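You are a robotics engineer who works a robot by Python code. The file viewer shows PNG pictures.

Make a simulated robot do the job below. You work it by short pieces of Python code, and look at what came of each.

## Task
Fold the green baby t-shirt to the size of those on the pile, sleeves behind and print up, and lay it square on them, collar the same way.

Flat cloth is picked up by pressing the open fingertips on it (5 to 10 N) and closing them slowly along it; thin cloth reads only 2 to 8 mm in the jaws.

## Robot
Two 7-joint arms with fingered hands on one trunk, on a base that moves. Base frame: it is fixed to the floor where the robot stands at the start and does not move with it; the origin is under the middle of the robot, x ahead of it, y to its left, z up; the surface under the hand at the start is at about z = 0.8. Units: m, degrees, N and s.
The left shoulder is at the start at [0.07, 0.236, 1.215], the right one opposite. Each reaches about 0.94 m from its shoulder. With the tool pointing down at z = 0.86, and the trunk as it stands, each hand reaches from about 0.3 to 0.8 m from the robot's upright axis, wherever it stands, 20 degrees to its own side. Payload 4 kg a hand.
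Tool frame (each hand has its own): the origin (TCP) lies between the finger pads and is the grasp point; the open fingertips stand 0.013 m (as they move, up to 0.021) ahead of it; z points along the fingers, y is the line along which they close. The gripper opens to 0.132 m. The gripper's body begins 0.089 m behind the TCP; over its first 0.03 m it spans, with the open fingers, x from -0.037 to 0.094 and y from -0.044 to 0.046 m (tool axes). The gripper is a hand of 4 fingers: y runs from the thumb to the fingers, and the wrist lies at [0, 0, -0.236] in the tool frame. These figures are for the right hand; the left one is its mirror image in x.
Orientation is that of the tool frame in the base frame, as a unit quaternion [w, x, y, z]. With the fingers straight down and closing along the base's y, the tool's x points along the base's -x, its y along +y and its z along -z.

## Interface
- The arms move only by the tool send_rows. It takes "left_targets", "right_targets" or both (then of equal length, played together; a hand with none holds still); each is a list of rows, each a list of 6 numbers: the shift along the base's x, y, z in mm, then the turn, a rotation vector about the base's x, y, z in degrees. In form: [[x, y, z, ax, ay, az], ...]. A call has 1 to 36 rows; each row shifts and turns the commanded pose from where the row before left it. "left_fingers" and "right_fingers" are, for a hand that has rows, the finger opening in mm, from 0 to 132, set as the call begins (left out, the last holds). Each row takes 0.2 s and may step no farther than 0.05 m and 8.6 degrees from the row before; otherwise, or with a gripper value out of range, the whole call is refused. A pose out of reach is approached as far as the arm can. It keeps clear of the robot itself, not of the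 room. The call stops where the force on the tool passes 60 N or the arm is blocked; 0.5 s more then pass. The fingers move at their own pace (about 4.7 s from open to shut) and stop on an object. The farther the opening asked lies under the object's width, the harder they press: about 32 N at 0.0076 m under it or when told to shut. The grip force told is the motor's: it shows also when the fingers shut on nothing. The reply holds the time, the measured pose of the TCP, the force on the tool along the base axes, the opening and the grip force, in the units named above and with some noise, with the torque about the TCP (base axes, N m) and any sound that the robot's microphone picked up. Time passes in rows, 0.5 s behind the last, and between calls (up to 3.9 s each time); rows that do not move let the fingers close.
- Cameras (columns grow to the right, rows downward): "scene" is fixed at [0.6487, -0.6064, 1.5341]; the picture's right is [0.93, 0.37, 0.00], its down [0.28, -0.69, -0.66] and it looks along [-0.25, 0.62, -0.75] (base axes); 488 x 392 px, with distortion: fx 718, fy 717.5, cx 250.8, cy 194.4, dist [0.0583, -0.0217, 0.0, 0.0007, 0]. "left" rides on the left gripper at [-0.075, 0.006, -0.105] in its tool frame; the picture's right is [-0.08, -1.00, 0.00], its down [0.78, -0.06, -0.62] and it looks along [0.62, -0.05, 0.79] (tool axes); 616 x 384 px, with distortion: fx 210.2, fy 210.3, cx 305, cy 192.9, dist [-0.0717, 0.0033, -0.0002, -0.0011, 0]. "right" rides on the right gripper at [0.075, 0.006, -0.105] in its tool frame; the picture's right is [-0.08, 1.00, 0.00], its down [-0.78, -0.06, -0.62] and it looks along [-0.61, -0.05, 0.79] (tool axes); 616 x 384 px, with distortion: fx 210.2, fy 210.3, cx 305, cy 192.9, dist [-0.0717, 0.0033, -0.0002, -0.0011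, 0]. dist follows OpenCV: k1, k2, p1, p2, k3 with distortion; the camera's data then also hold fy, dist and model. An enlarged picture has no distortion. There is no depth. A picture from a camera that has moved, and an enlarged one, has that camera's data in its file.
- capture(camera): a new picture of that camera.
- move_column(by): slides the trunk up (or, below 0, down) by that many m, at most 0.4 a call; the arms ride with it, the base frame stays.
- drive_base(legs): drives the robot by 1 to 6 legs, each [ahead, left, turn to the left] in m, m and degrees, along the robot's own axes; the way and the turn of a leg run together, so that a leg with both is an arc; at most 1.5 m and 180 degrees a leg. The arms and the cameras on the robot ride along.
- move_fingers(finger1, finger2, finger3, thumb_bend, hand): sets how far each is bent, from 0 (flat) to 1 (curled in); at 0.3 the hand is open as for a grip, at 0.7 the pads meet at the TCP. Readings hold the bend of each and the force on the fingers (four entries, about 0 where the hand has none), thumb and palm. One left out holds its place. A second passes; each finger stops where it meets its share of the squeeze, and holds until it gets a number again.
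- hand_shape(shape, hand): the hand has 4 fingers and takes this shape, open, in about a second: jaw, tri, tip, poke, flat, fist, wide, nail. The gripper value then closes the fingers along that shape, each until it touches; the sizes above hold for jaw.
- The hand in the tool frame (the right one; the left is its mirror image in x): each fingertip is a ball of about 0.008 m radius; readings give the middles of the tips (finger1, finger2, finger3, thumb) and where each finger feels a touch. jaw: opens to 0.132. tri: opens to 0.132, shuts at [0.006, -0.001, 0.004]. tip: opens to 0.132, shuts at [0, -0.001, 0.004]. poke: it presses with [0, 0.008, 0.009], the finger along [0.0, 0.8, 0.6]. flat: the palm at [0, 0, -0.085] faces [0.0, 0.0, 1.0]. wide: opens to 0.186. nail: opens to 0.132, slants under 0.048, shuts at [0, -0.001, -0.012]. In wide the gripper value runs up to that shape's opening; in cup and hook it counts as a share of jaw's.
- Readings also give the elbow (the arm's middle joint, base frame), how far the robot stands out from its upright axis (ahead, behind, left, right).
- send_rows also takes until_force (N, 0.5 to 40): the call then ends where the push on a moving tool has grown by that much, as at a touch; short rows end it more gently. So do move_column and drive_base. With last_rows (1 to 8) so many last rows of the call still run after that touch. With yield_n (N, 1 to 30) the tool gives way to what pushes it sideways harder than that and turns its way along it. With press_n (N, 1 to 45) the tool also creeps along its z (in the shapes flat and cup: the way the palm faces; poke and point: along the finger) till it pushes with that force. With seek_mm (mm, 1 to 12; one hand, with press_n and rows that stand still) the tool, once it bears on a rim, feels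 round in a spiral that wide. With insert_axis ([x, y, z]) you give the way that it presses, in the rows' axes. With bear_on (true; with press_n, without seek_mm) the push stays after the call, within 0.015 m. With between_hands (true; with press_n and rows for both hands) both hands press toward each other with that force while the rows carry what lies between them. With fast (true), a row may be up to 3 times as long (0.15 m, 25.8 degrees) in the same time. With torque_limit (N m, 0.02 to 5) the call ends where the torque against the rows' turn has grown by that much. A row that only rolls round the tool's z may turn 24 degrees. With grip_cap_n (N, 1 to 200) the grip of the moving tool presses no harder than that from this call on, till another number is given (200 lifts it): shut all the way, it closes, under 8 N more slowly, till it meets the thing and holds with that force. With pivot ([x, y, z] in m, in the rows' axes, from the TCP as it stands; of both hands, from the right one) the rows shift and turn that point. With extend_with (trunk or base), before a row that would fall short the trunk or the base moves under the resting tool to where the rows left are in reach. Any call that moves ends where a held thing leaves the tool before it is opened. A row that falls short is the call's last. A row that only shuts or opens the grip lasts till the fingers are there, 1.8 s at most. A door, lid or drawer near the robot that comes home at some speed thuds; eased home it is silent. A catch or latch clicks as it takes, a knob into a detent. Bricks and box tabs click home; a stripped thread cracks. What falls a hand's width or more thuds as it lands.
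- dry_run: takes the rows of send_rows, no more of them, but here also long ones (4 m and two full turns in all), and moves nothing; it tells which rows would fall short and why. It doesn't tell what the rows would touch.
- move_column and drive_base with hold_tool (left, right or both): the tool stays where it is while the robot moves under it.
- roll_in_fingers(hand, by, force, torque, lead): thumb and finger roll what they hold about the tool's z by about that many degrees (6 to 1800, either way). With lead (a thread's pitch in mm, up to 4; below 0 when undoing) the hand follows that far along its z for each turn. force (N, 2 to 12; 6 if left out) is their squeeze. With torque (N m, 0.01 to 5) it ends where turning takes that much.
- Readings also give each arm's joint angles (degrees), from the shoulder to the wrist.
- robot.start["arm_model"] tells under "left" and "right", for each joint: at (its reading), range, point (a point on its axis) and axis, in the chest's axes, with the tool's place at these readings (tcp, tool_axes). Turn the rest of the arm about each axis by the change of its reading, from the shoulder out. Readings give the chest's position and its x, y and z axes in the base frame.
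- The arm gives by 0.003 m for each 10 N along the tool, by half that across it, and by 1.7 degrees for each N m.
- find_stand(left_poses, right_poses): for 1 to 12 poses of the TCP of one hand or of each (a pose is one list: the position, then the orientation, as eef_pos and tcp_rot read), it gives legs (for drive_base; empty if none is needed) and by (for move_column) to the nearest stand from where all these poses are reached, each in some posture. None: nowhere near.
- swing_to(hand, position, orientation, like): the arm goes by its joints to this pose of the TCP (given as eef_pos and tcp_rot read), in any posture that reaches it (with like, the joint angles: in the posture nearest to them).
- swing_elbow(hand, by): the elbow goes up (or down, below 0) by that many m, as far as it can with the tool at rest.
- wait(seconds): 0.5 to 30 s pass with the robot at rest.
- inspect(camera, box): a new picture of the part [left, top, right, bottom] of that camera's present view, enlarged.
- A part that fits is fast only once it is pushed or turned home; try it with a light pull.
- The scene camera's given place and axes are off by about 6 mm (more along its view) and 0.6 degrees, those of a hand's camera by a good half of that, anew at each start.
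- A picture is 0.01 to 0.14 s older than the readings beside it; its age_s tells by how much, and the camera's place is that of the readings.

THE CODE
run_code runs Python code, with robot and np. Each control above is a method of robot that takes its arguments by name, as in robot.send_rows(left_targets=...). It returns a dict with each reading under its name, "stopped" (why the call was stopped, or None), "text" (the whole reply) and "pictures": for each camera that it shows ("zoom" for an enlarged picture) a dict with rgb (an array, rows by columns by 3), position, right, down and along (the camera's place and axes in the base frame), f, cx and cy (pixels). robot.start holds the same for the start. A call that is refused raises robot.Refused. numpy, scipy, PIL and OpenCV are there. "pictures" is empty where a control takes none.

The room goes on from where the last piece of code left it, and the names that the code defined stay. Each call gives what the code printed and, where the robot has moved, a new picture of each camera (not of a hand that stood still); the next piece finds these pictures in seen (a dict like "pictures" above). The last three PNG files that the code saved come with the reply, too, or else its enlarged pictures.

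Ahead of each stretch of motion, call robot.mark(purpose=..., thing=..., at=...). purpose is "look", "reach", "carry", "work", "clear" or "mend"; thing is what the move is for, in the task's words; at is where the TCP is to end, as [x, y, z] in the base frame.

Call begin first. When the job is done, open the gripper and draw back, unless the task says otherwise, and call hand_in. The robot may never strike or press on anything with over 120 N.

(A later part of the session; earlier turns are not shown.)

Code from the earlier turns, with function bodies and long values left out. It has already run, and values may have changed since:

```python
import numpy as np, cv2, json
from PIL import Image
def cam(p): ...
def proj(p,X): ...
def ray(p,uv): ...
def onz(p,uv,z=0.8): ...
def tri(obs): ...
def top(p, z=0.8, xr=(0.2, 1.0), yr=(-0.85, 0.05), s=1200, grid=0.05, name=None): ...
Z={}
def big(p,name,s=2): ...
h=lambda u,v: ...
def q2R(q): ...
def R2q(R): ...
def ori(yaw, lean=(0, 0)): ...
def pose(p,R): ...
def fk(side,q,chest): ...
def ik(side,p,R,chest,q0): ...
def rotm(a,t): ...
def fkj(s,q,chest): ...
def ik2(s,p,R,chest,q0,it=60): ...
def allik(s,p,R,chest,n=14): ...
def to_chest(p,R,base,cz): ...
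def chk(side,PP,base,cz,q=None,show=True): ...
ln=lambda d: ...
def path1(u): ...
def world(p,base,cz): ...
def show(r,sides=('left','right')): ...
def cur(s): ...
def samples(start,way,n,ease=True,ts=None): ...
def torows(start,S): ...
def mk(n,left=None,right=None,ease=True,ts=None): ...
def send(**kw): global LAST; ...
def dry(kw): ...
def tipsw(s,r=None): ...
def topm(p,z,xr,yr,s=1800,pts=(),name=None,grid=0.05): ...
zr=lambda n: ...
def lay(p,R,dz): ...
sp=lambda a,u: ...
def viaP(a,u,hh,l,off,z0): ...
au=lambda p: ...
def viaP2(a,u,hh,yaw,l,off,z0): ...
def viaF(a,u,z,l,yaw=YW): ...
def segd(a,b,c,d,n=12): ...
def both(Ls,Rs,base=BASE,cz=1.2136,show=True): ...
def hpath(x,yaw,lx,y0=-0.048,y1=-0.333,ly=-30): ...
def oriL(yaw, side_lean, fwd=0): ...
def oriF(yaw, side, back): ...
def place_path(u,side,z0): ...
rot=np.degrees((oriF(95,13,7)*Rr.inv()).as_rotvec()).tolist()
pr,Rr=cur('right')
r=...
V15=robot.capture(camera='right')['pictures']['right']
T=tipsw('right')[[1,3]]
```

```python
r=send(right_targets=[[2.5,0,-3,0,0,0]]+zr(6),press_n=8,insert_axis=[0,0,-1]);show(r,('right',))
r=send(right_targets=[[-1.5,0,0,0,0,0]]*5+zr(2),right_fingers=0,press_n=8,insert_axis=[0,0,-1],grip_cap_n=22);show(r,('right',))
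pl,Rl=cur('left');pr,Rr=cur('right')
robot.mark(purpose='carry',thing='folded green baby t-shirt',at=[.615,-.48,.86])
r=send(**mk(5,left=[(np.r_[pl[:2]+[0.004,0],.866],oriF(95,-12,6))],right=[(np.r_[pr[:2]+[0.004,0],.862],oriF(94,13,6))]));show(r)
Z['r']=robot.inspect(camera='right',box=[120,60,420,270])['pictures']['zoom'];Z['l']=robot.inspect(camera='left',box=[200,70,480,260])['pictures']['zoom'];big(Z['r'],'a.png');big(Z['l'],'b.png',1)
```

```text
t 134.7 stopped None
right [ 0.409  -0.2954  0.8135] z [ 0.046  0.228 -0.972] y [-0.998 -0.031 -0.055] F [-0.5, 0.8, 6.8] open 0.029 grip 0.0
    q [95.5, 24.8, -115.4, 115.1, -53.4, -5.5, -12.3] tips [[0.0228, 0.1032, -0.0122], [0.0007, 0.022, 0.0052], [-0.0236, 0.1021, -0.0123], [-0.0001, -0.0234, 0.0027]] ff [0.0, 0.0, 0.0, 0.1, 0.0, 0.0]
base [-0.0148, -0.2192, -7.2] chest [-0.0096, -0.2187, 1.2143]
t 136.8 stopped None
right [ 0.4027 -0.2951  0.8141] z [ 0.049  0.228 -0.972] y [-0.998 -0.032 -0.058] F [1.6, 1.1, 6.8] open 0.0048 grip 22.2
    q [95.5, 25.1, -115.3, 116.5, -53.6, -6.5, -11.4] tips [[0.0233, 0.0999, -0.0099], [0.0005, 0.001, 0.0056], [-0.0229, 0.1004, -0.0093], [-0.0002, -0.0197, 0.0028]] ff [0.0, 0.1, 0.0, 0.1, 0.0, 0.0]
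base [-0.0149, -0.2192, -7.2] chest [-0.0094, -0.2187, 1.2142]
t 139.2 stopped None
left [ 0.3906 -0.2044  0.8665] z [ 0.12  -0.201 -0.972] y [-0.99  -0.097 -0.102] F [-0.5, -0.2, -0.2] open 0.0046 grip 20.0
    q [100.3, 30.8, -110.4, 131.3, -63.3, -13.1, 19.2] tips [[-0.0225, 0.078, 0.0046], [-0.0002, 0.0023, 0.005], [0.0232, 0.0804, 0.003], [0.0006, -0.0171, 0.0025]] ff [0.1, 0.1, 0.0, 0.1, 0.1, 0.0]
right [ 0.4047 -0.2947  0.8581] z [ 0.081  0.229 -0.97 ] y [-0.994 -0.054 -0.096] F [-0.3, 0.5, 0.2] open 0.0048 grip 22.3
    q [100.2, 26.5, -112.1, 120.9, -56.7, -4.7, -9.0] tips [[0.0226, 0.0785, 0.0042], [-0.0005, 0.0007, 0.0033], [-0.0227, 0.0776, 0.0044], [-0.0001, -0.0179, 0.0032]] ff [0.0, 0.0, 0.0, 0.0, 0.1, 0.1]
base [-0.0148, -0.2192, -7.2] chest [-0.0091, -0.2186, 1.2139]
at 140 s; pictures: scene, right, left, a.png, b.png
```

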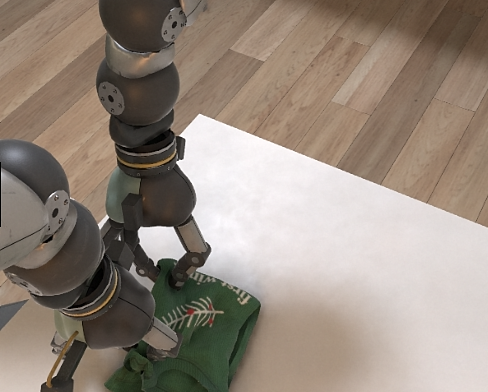

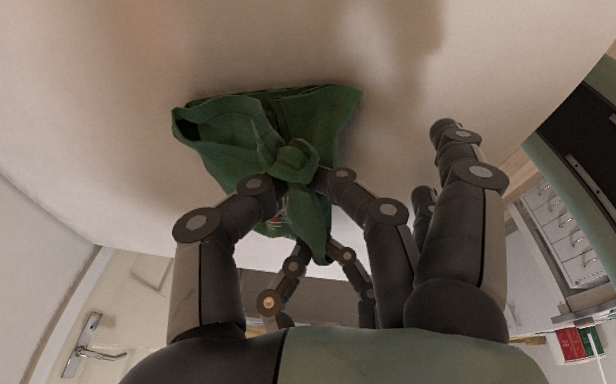

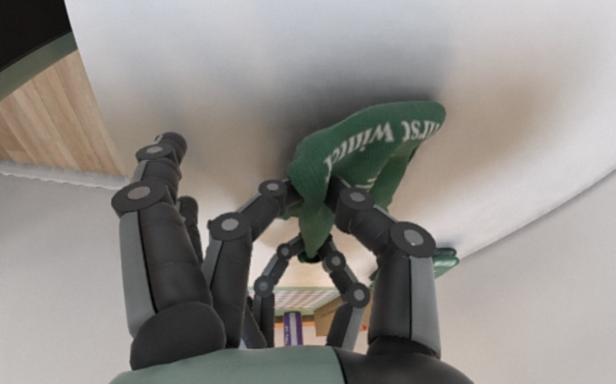

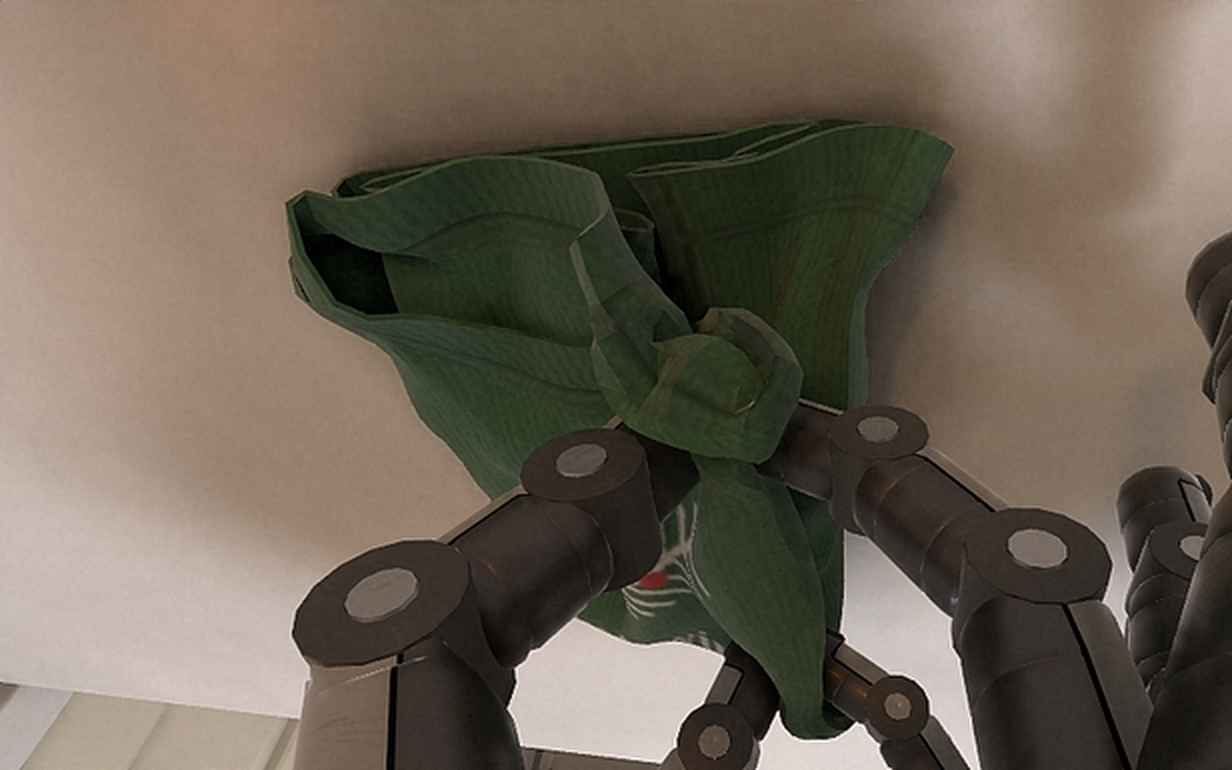

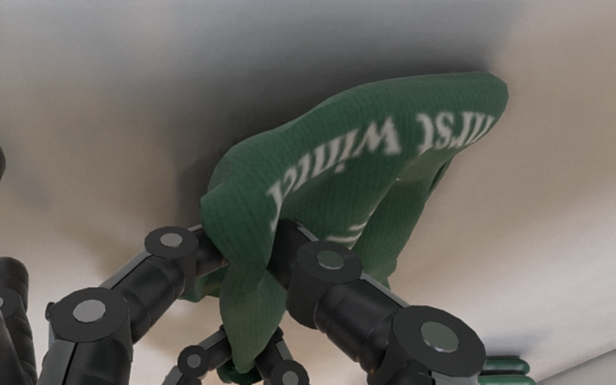

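```python
Z['s2']=robot.inspect(camera='scene',box=[90,320,190,392])['pictures']['zoom'];big(Z['s2'],'a.png',2)
print(tri([(Z['r'],h(952,148)),(seen['scene'],[104,386])]))
print(onz(Z['r'],[h(952,148),h(865,320),h(866,405),h(842,600)],0.80),onz(Z['r'],[h(952,148),h(865,320),h(866,405),h(842,600)],0.82))
Z['r2']=robot.inspect(camera='right',box=[280,70,400,200])['pictures']['zoom'];big(Z['r2'],'b.png',2)
Z['l2']=robot.inspect(camera='left',box=[255,180,355,280])['pictures']['zoom'];big(Z['l2'],'c.png',2)
```

```text
(array([ 0.3749, -0.3381,  0.8319]), [0.0017, 0.0017])
[[ 0.3698 -0.3249  0.8   ]
 [ 0.3826 -0.2831  0.8   ]
 [ 0.3795 -0.2545  0.8   ]
 [ 0.3782 -0.1488  0.8   ]] [[ 0.3735 -0.3343  0.82  ]
 [ 0.3844 -0.2984  0.82  ]
 [ 0.3818 -0.2739  0.82  ]
 [ 0.3807 -0.1831  0.82  ]]
at 140 s; pictures: a.png, b.png, c.png
```

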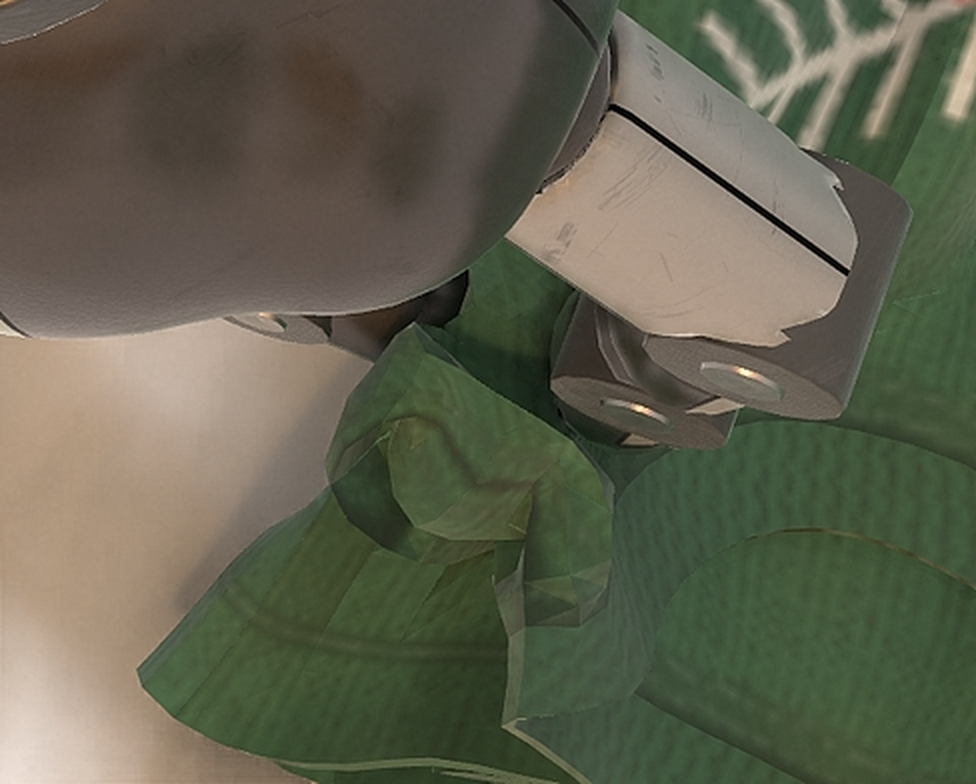

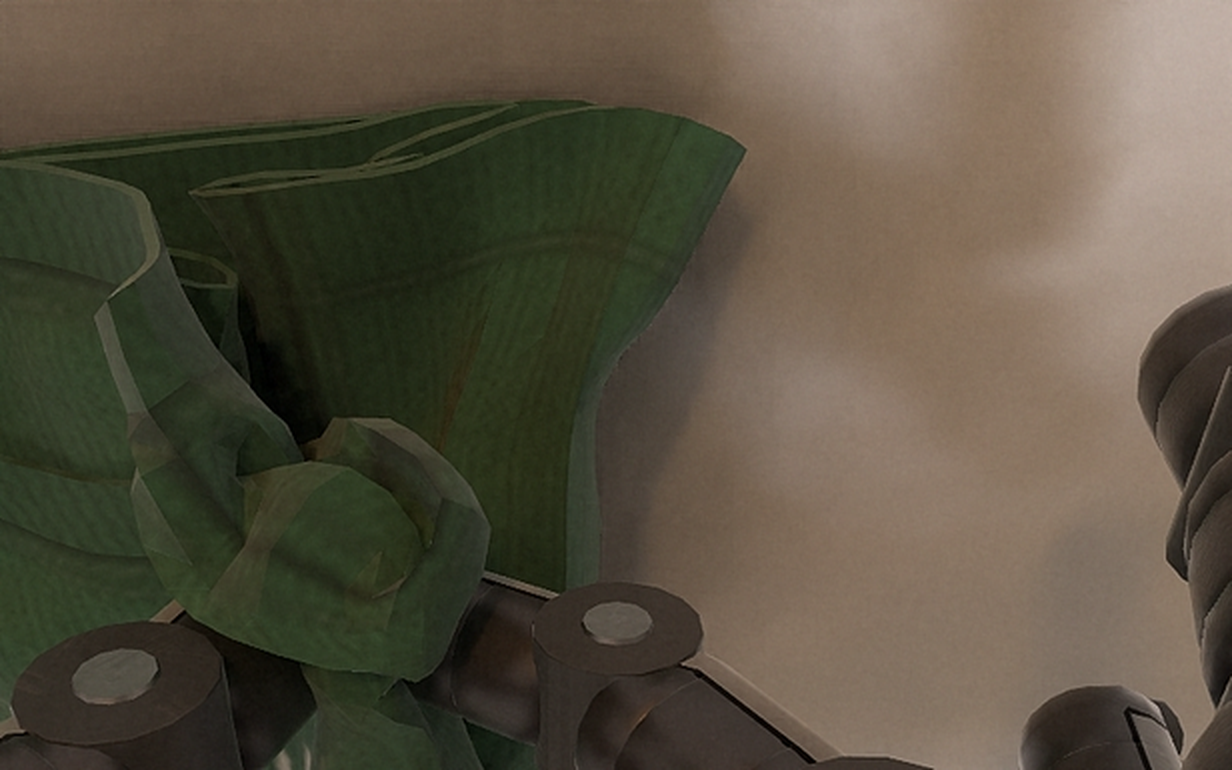

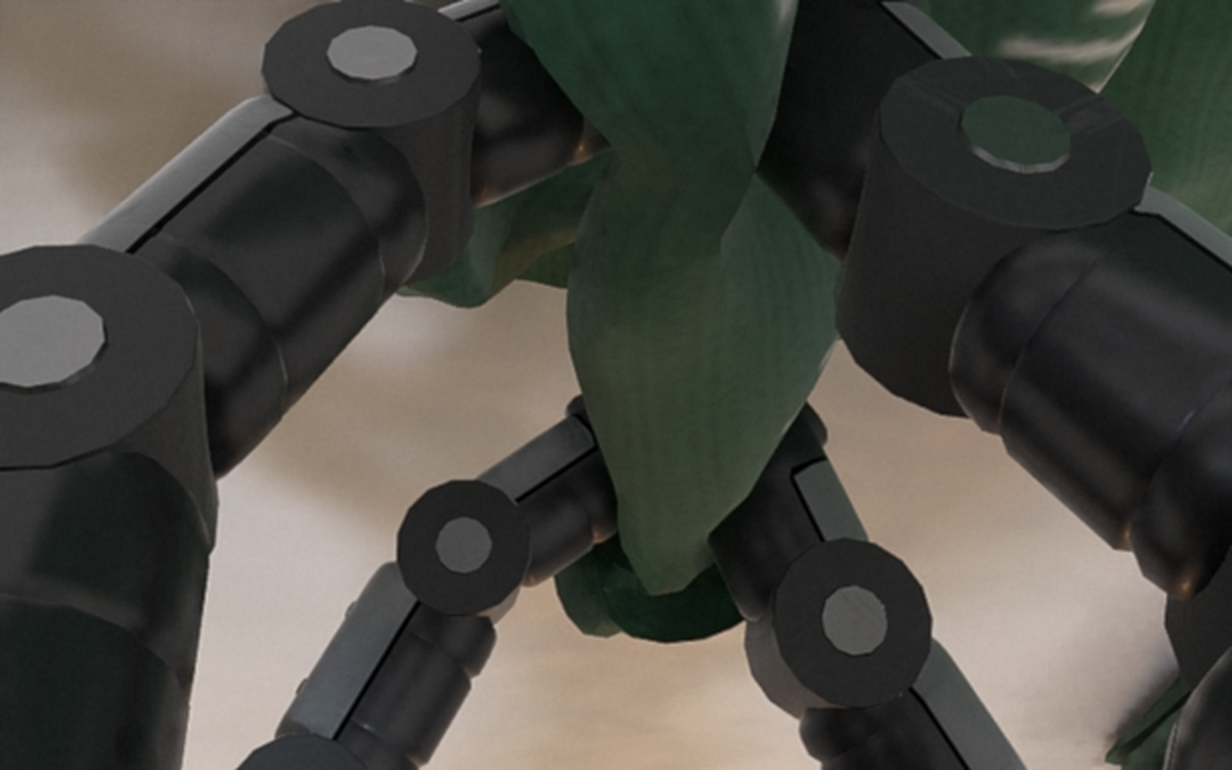

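```python
pl,Rl=cur('left');pr,Rr=cur('right')
dv=pr[:2]-pl[:2];print(np.linalg.norm(dv),np.degrees(np.arctan2(dv[0],-dv[1])))
wl=[(np.r_[pl[:2]+[0.025,0],.925],oriF(95,-12,10)),(np.r_[pl[:2]+[0.085,0.004],.992],oriF(95,-12,18))]
wr=[(np.r_[pr[:2]+[0.025,0],.919],oriF(94,13,10)),(np.r_[pr[:2]+[0.085,0.004],.986],oriF(94,13,18))]
kw=mk(12,left=wl,right=wr);d=robot.dry_run(**kw);print(d['text'][:100])
if d['text'].startswith('every row'):
    r=send(**kw);show(r)
    Z['r']=robot.inspect(camera='right',box=[200,60,440,270])['pictures']['zoom'];Z['l']=robot.inspect(camera='left',box=[190,70,430,270])['pictures']['zoom'];Z['s']=robot.inspect(camera='scene',box=[130,150,370,392])['pictures']['zoom']
    big(Z['s'],'a.png');big(Z['r'],'b.png');big(Z['l'],'c.png')
```

```text
0.09139420112895567 8.874852342035709
every row is in reach
left fingertips at the last pose, as now bent (base frame): [[0.402, -0.187, 0
t 142.6 stopped None
left [ 0.476  -0.2002  0.9916] z [ 0.323 -0.176 -0.93 ] y [-0.945 -0.114 -0.307] F [-0.9, -0.2, -0.3] open 0.0046 grip 20.0
    q [114.7, 32.4, -103.1, 128.3, -71.5, -4.5, 17.9] tips [[-0.0225, 0.078, 0.0046], [-0.0002, 0.0023, 0.005], [0.0232, 0.0804, 0.003], [0.0006, -0.0171, 0.0025]] ff [0.0, 0.0, 0.0, 0.0, 0.0, 0.0]
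right [ 0.4893 -0.2909  0.986 ] z [ 0.287  0.24  -0.927] y [-0.952 -0.038 -0.304] F [-0.1, 0.8, 0.2] open 0.0048 grip 21.7
    q [112.4, 27.7, -104.5, 117.5, -61.3, 0.3, -10.0] tips [[0.0226, 0.0785, 0.0042], [-0.0005, 0.0007, 0.0033], [-0.0227, 0.0776, 0.0044], [-0.0001, -0.0179, 0.0032]] ff [0.0, 0.0, 0.0, 0.0, 0.1, 0.0]
base [-0.0148, -0.2192, -7.2] chest [-0.0088, -0.2184, 1.2144]
at 143 s; pictures: scene, right, left, a.png, b.png, c.png
```

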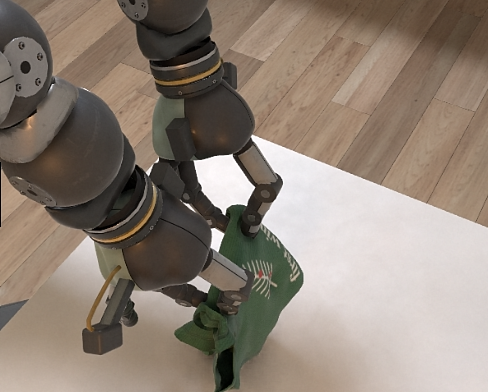

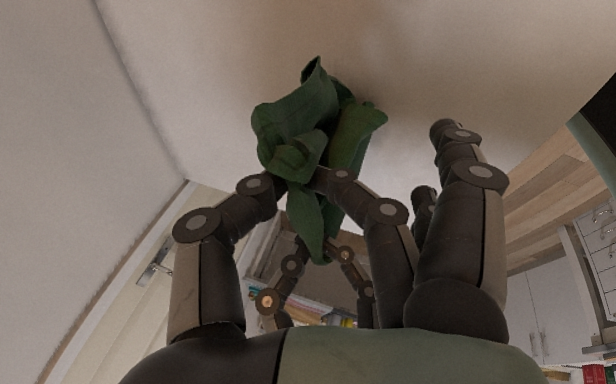

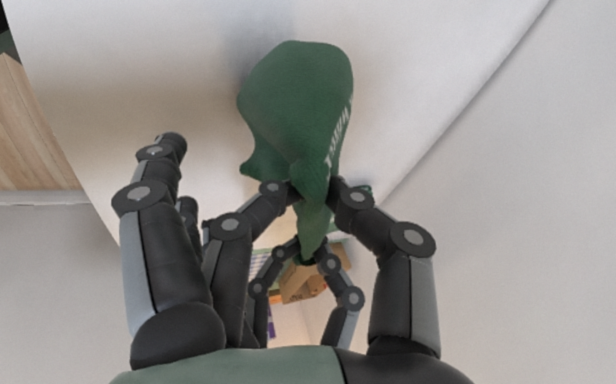

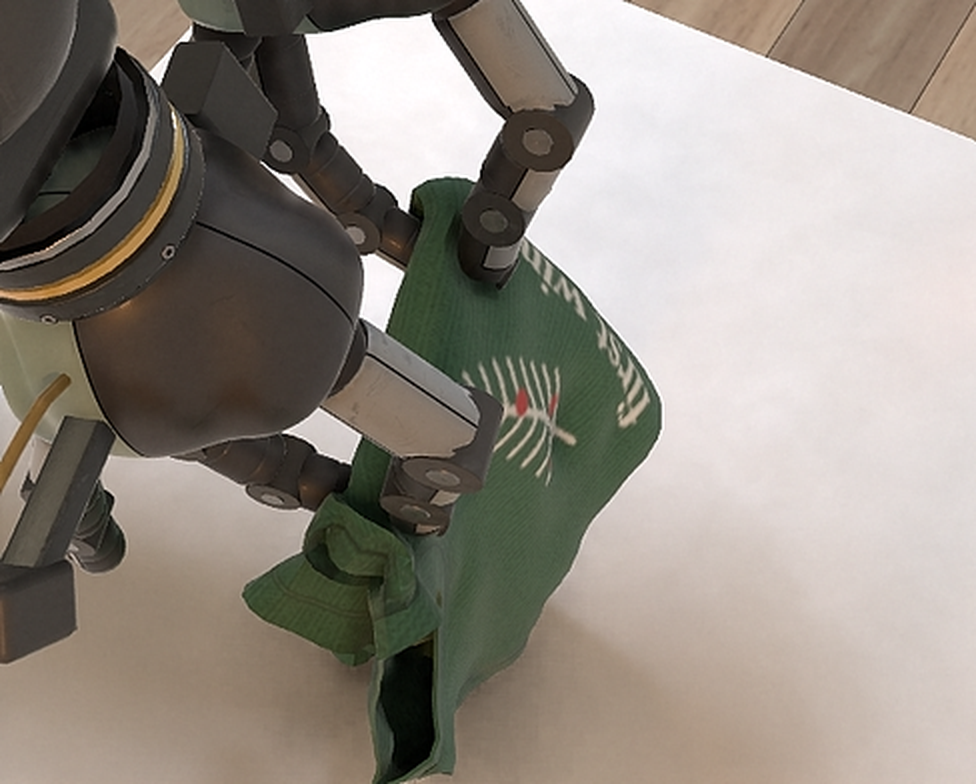

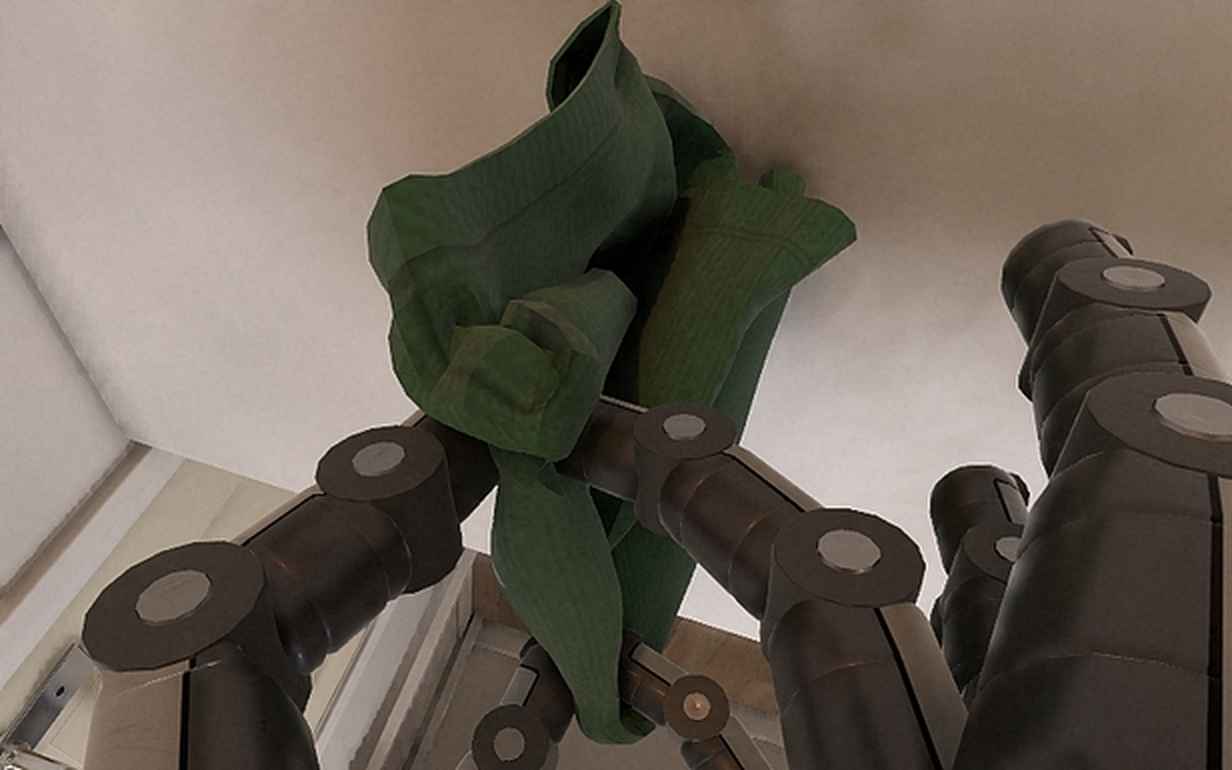

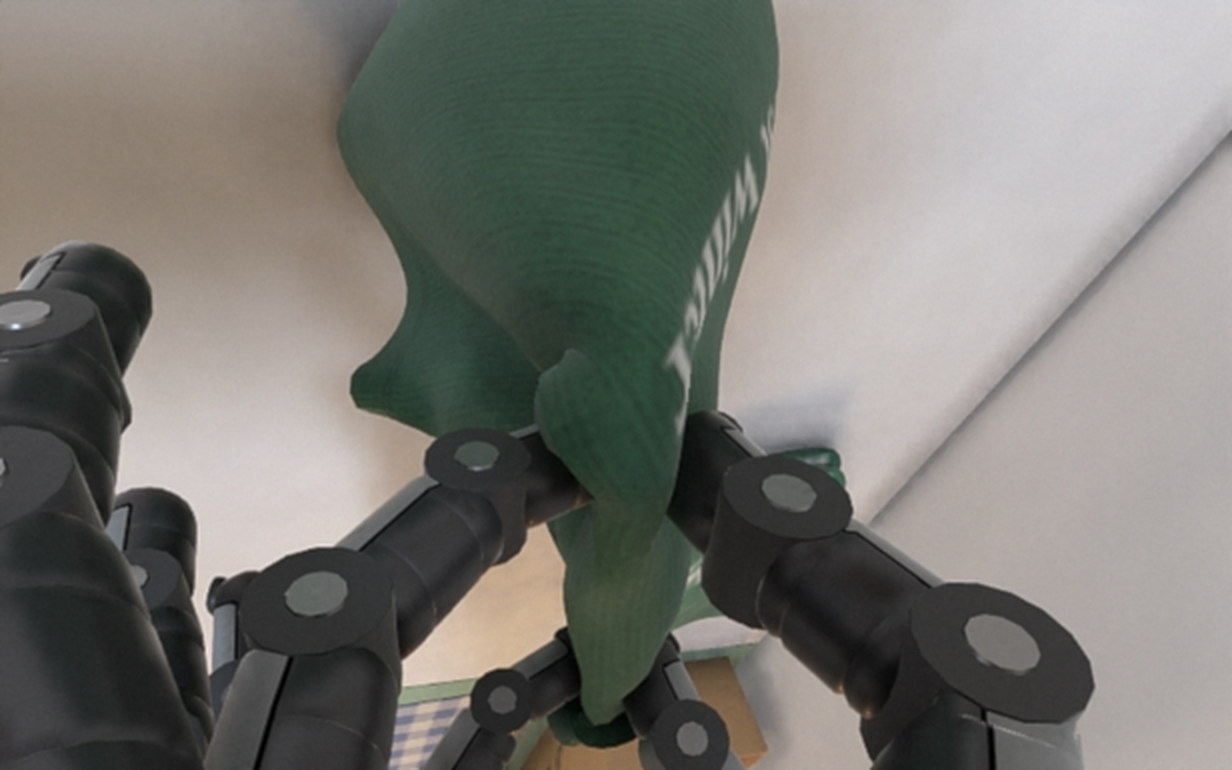

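```python
S16,R16,L16=Z['s'],Z['r'],Z['l']
V16={k:robot.capture(camera=k)['pictures'][k] for k in ('scene','left','right')}
print('hemN',tri([(S16,h(243,595)),(R16,h(856,235)),(L16,h(352,390))]))
print('collar far',tri([(S16,h(376,783)),(R16,h(615,3))]))
print('low1',tri([(S16,h(352,662)),(R16,h(785,175))]))
print('low2',tri([(S16,h(352,662)),(R16,h(735,160))]))
print('foldF top',tri([(S16,h(661,425)),(V16['left'],[345,47])]))
print(tipsw('left')[[1,3]],tipsw('right')[[1,3]])
Z['r2']=robot.inspect(camera='right',box=[285,45,400,165])['pictures']['zoom']
im=np.clip(Z['r2']['rgb'].astype(float)*2.2,0,255).astype(np.uint8);Image.fromarray(im).resize((1232,770),Image.LANCZOS).save('a.png')
Z['s2']=robot.inspect(camera='scene',box=[165,290,285,392])['pictures']['zoom'];im=np.clip(Z['s2']['rgb'].astype(float)*1.6,0,255).astype(np.uint8);Image.fromarray(im).resize((976,784),Image.LANCZOS).save('b.png')
Z['l2']=robot.inspect(camera='left',box=[220,25,380,200])['pictures']['zoom'];big(Z['l2'],'c.png')
```

```text
hemN (array([ 0.4403, -0.2823,  0.8901]), [0.0057, 0.0012, 0.0052])
collar far (array([ 0.5011, -0.3316,  0.9008]), [0.0021, 0.0021])
low1 (array([ 0.4602, -0.2632,  0.8303]), [0.0016, 0.0016])
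low2 (array([ 0.4735, -0.289 ,  0.8786]), [0.0036, 0.0036])
foldF top (array([ 0.5369, -0.1551,  0.8731]), [0.0065, 0.0065])
[[ 0.4754 -0.2011  0.9862]
 [ 0.493  -0.1993  0.9946]] [[ 0.4895 -0.2896  0.9828]
 [ 0.5072 -0.2893  0.9885]]
at 143 s; pictures: a.png, b.png, c.png
```

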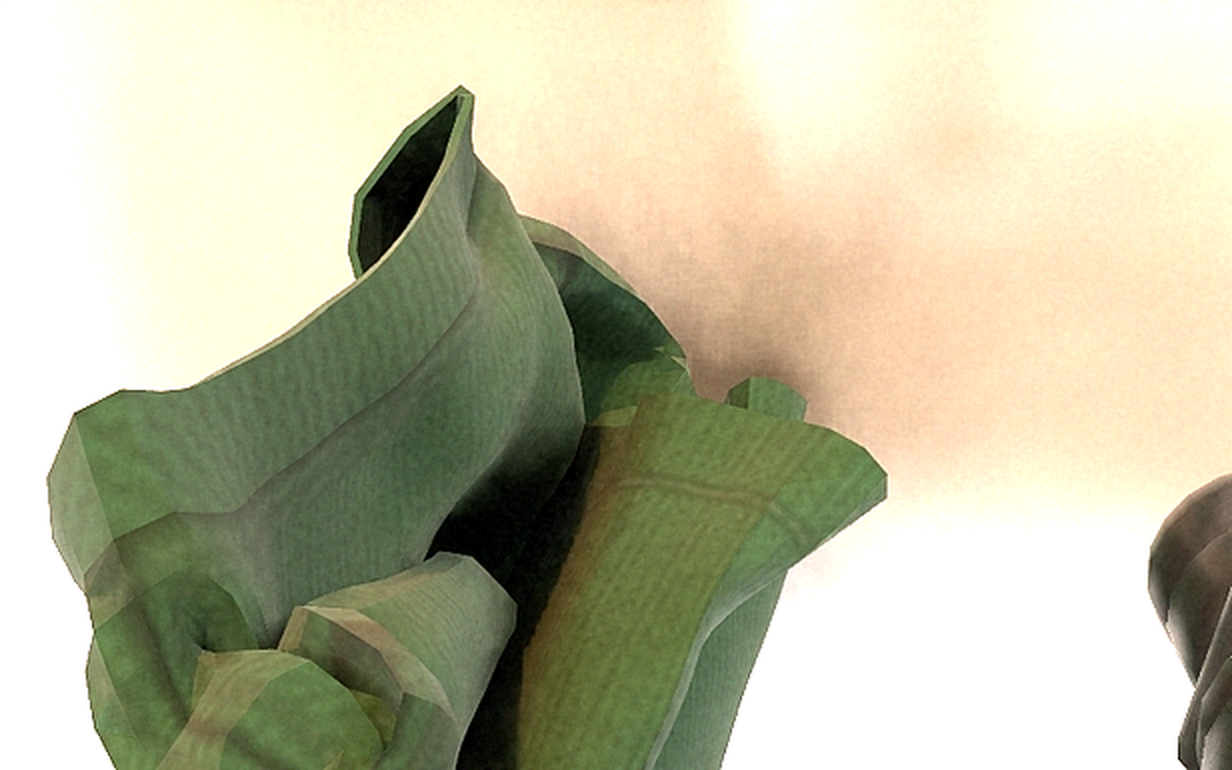

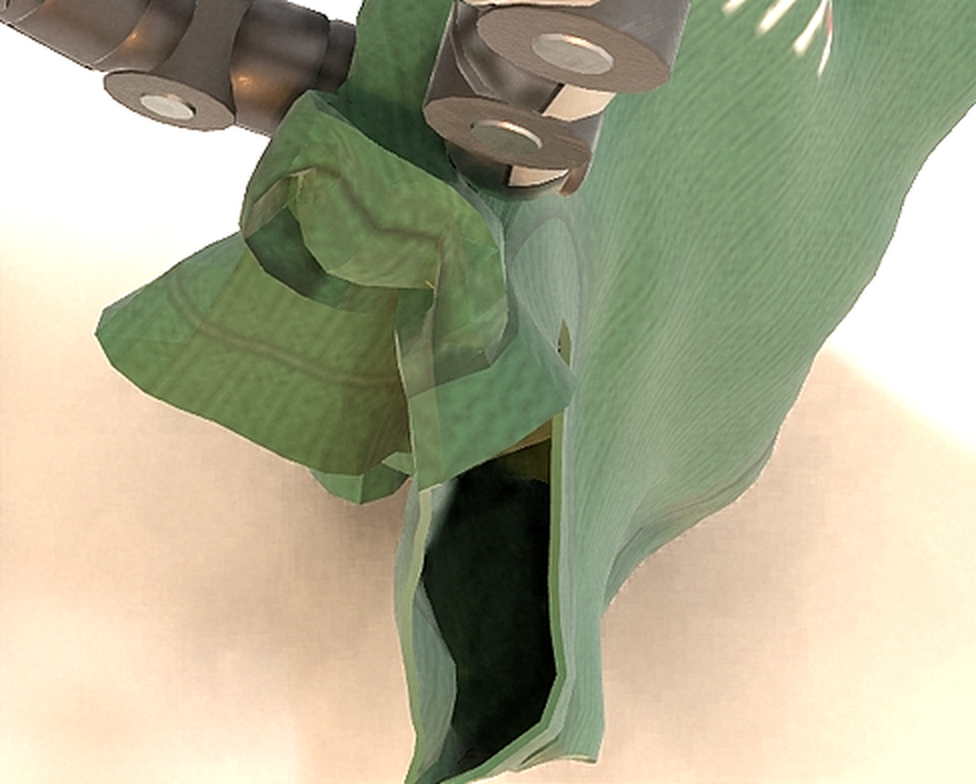

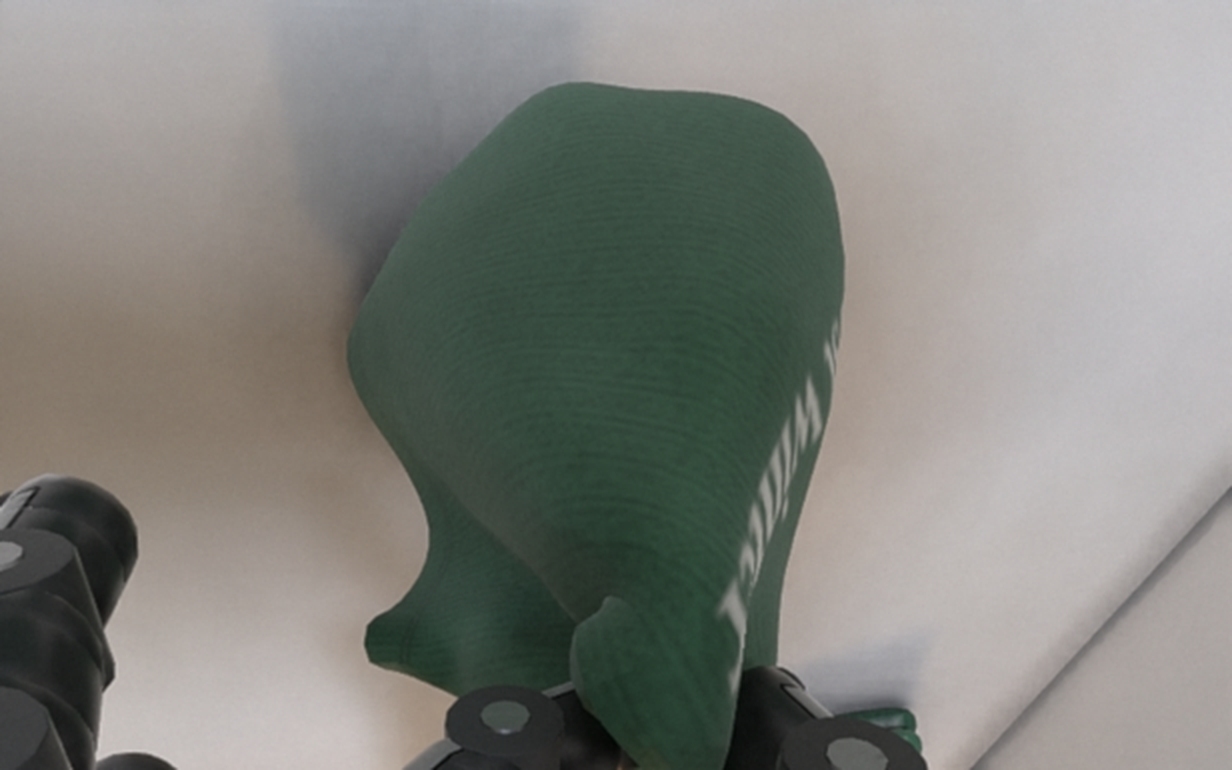

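```python
print(onz(R16,h(785,175),0.80),onz(S16,h(352,662),0.80))
robot.mark(purpose='mend',thing='folded green baby t-shirt (lay it back and square the lower half)',at=[.42,-.24,.86])
pl,Rl=cur('left');pr,Rr=cur('right')
def two(seq,n,ts=None):
    wl=[(pl+np.array(d),oriF(95,-12,b)) for d,b in seq];wr=[(pr+np.array(d),oriF(94,13,b)) for d,b in seq]
    return wl,wr
wl1,wr1=two([((.075,-.01,0.0),18)],0)
wl2,wr2=two([((.06,-.003,-.03),18),((.01,.022,-.075),18),((-.035,.042,-.108),15)],0)
SL=samples(cur('left'),wl1,6)+samples(wl1[-1],wl2,15);SR=samples(cur('right'),wr1,6)+samples(wr1[-1],wr2,15)
kw=dict(left_targets=torows(cur('left'),SL),right_targets=torows(cur('right'),SR));d=robot.dry_run(**kw);print(d['text'][:100])
if d['text'].startswith('every row'):
    r=send(**kw);show(r)
    Z['r']=robot.inspect(camera='right',box=[120,50,440,270])['pictures']['zoom'];Z['l']=robot.inspect(camera='left',box=[190,50,480,270])['pictures']['zoom'];Z['s']=robot.inspect(camera='scene',box=[130,190,370,392])['pictures']['zoom']
    big(Z['s'],'a.png');big(Z['r'],'b.png');big(Z['l'],'c.png')
```

```text
[[ 0.4603 -0.249   0.8   ]] [[ 0.4517 -0.2465  0.8   ]]
every row is in reach
left fingertips at the last pose, as now bent (base frame): [[0.365, -0.145, 0
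t 148.4 stopped None
left [ 0.4406 -0.1575  0.8835] z [ 0.279 -0.18  -0.943] y [-0.959 -0.112 -0.262] F [-0.4, -0.3, -0.3] open 0.0046 grip 19.9
    q [103.2, 38.5, -112.3, 133.4, -64.7, -19.8, 13.0] tips [[-0.0225, 0.078, 0.0046], [-0.0002, 0.0023, 0.005], [0.0232, 0.0804, 0.003], [0.0006, -0.0171, 0.0025]] ff [0.1, 0.0, 0.0, 0.1, 0.0, 0.0]
right [ 0.4545 -0.249   0.8781] z [ 0.243  0.237 -0.941] y [-0.965 -0.037 -0.259] F [-0.1, 0.8, 0.5] open 0.0048 grip 21.7
    q [101.3, 19.3, -110.4, 116.4, -56.1, -11.7, -6.5] tips [[0.0226, 0.0785, 0.0042], [-0.0005, 0.0007, 0.0033], [-0.0227, 0.0776, 0.0044], [-0.0001, -0.0179, 0.0032]] ff [0.0, 0.0, 0.0, 0.1, 0.1, 0.1]
base [-0.0148, -0.2192, -7.2] chest [-0.0089, -0.2182, 1.2147]
at 150 s; pictures: scene, right, left, a.png, b.png, c.png
```

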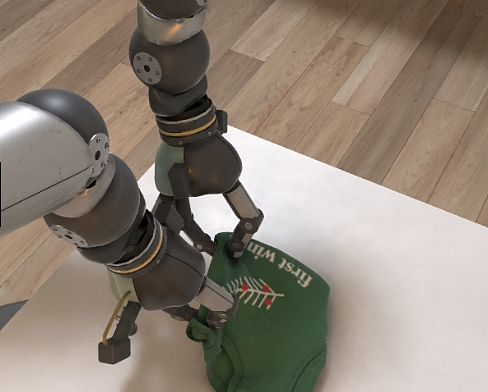

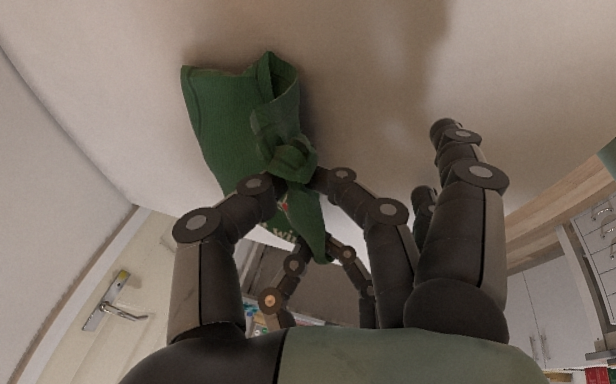

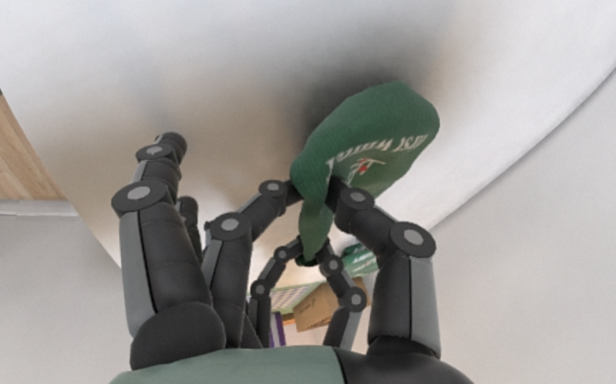

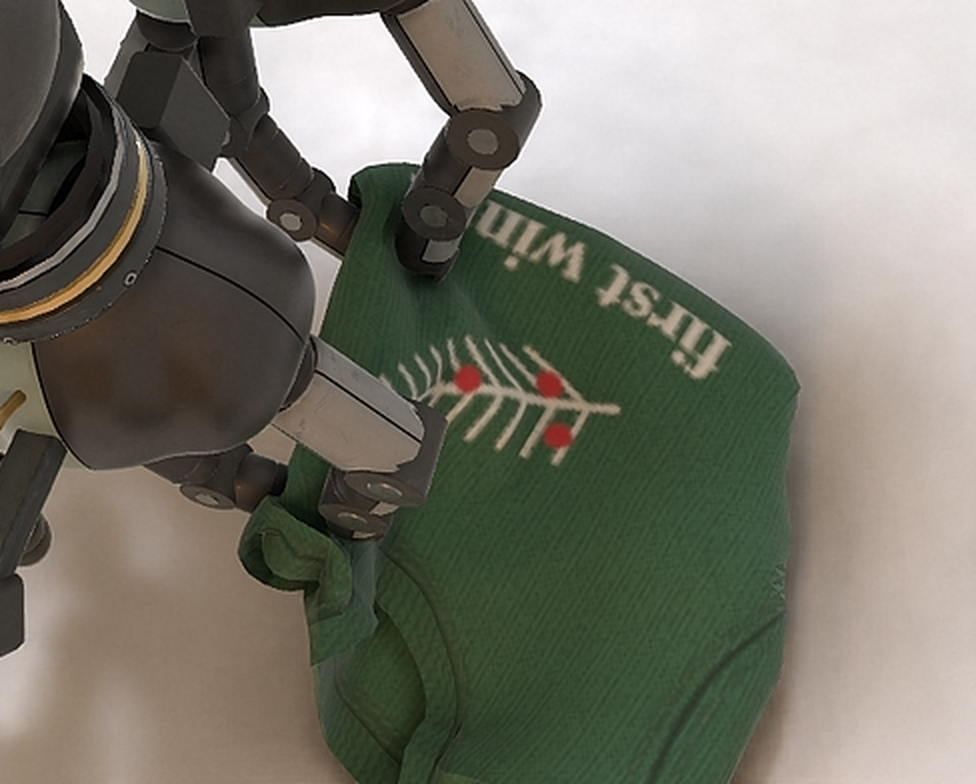

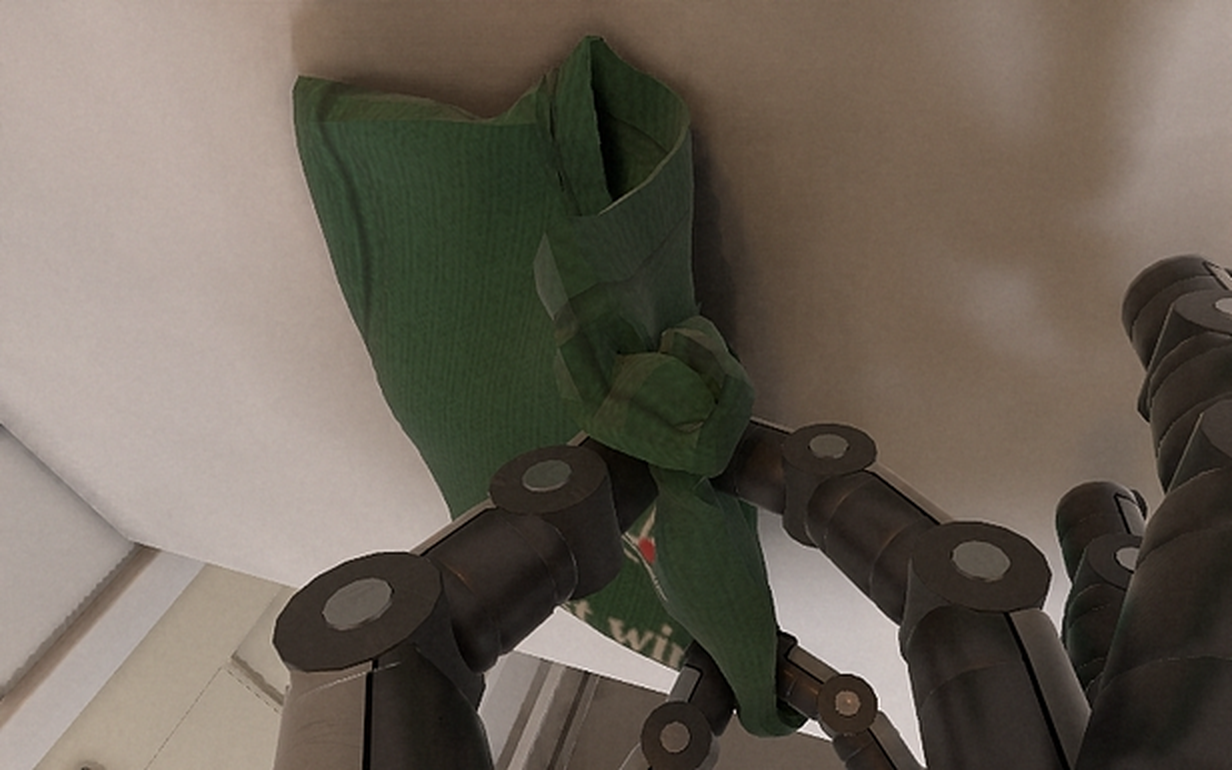

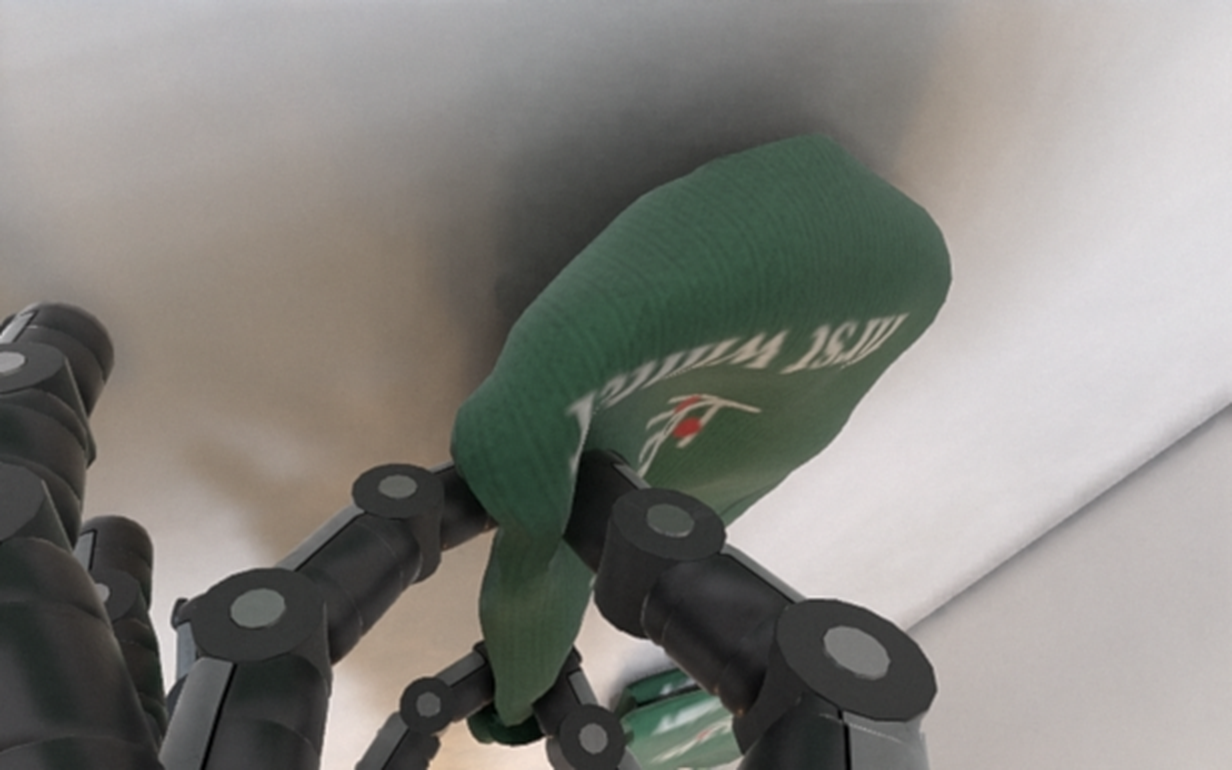

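```python
S17,R17,L17=Z['s'],Z['r'],Z['l']
V17={k:robot.capture(camera=k)['pictures'][k] for k in ('scene','left','right')}
print('seam low',tri([(S17,h(782,615)),(R17,h(366,335))]))
print('dot3',tri([(S17,h(468,379)),(R17,h(647,550)),(L17,h(660,440))]))
print('dot1',tri([(S17,h(558,436)),(L17,h(686,427))]))
print('foldF',tri([(S17,h(800,385)),(L17,h(950,265))]))
print('far sh',onz(R17,h(298,77),0.81),onz(R17,h(298,77),0.83),'collar tipF',onz(R17,h(595,37),0.81),'hemN',onz(R17,h(700,310),0.803),onz(R17,h(735,350),0.803))
print(tipsw('left')[[1,3]],tipsw('right')[[1,3]])
for k,n_ in (('scene','a'),('left','b'),('right','c')): topm(V17[k],0.82,(0.38,0.66),(-0.36,-0.08),s=2800,name=n_+'.png',grid=0.02)
```

```text
seam low (array([ 0.5789, -0.2131,  0.8243]), [0.0088, 0.0088])
dot3 (array([ 0.4826, -0.1794,  0.8572]), [0.0116, 0.0042, 0.012])
dot1 (array([ 0.5043, -0.1824,  0.8483]), [0.0047, 0.0047])
foldF (array([ 0.5621, -0.1345,  0.8429]), [0.0046, 0.0046])
far sh [[ 0.5708 -0.2889  0.81  ]] [[ 0.5518 -0.2967  0.83  ]] collar tipF [[ 0.494  -0.2996  0.81  ]] hemN [[ 0.4776 -0.2315  0.803 ]] [[ 0.4676 -0.2188  0.803 ]]
[[ 0.4398 -0.1585  0.8781]
 [ 0.4577 -0.1566  0.8857]] [[ 0.4546 -0.2478  0.8749]
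 [ 0.4725 -0.2475  0.8797]]
at 153 s; pictures: a.png, b.png, c.png
```

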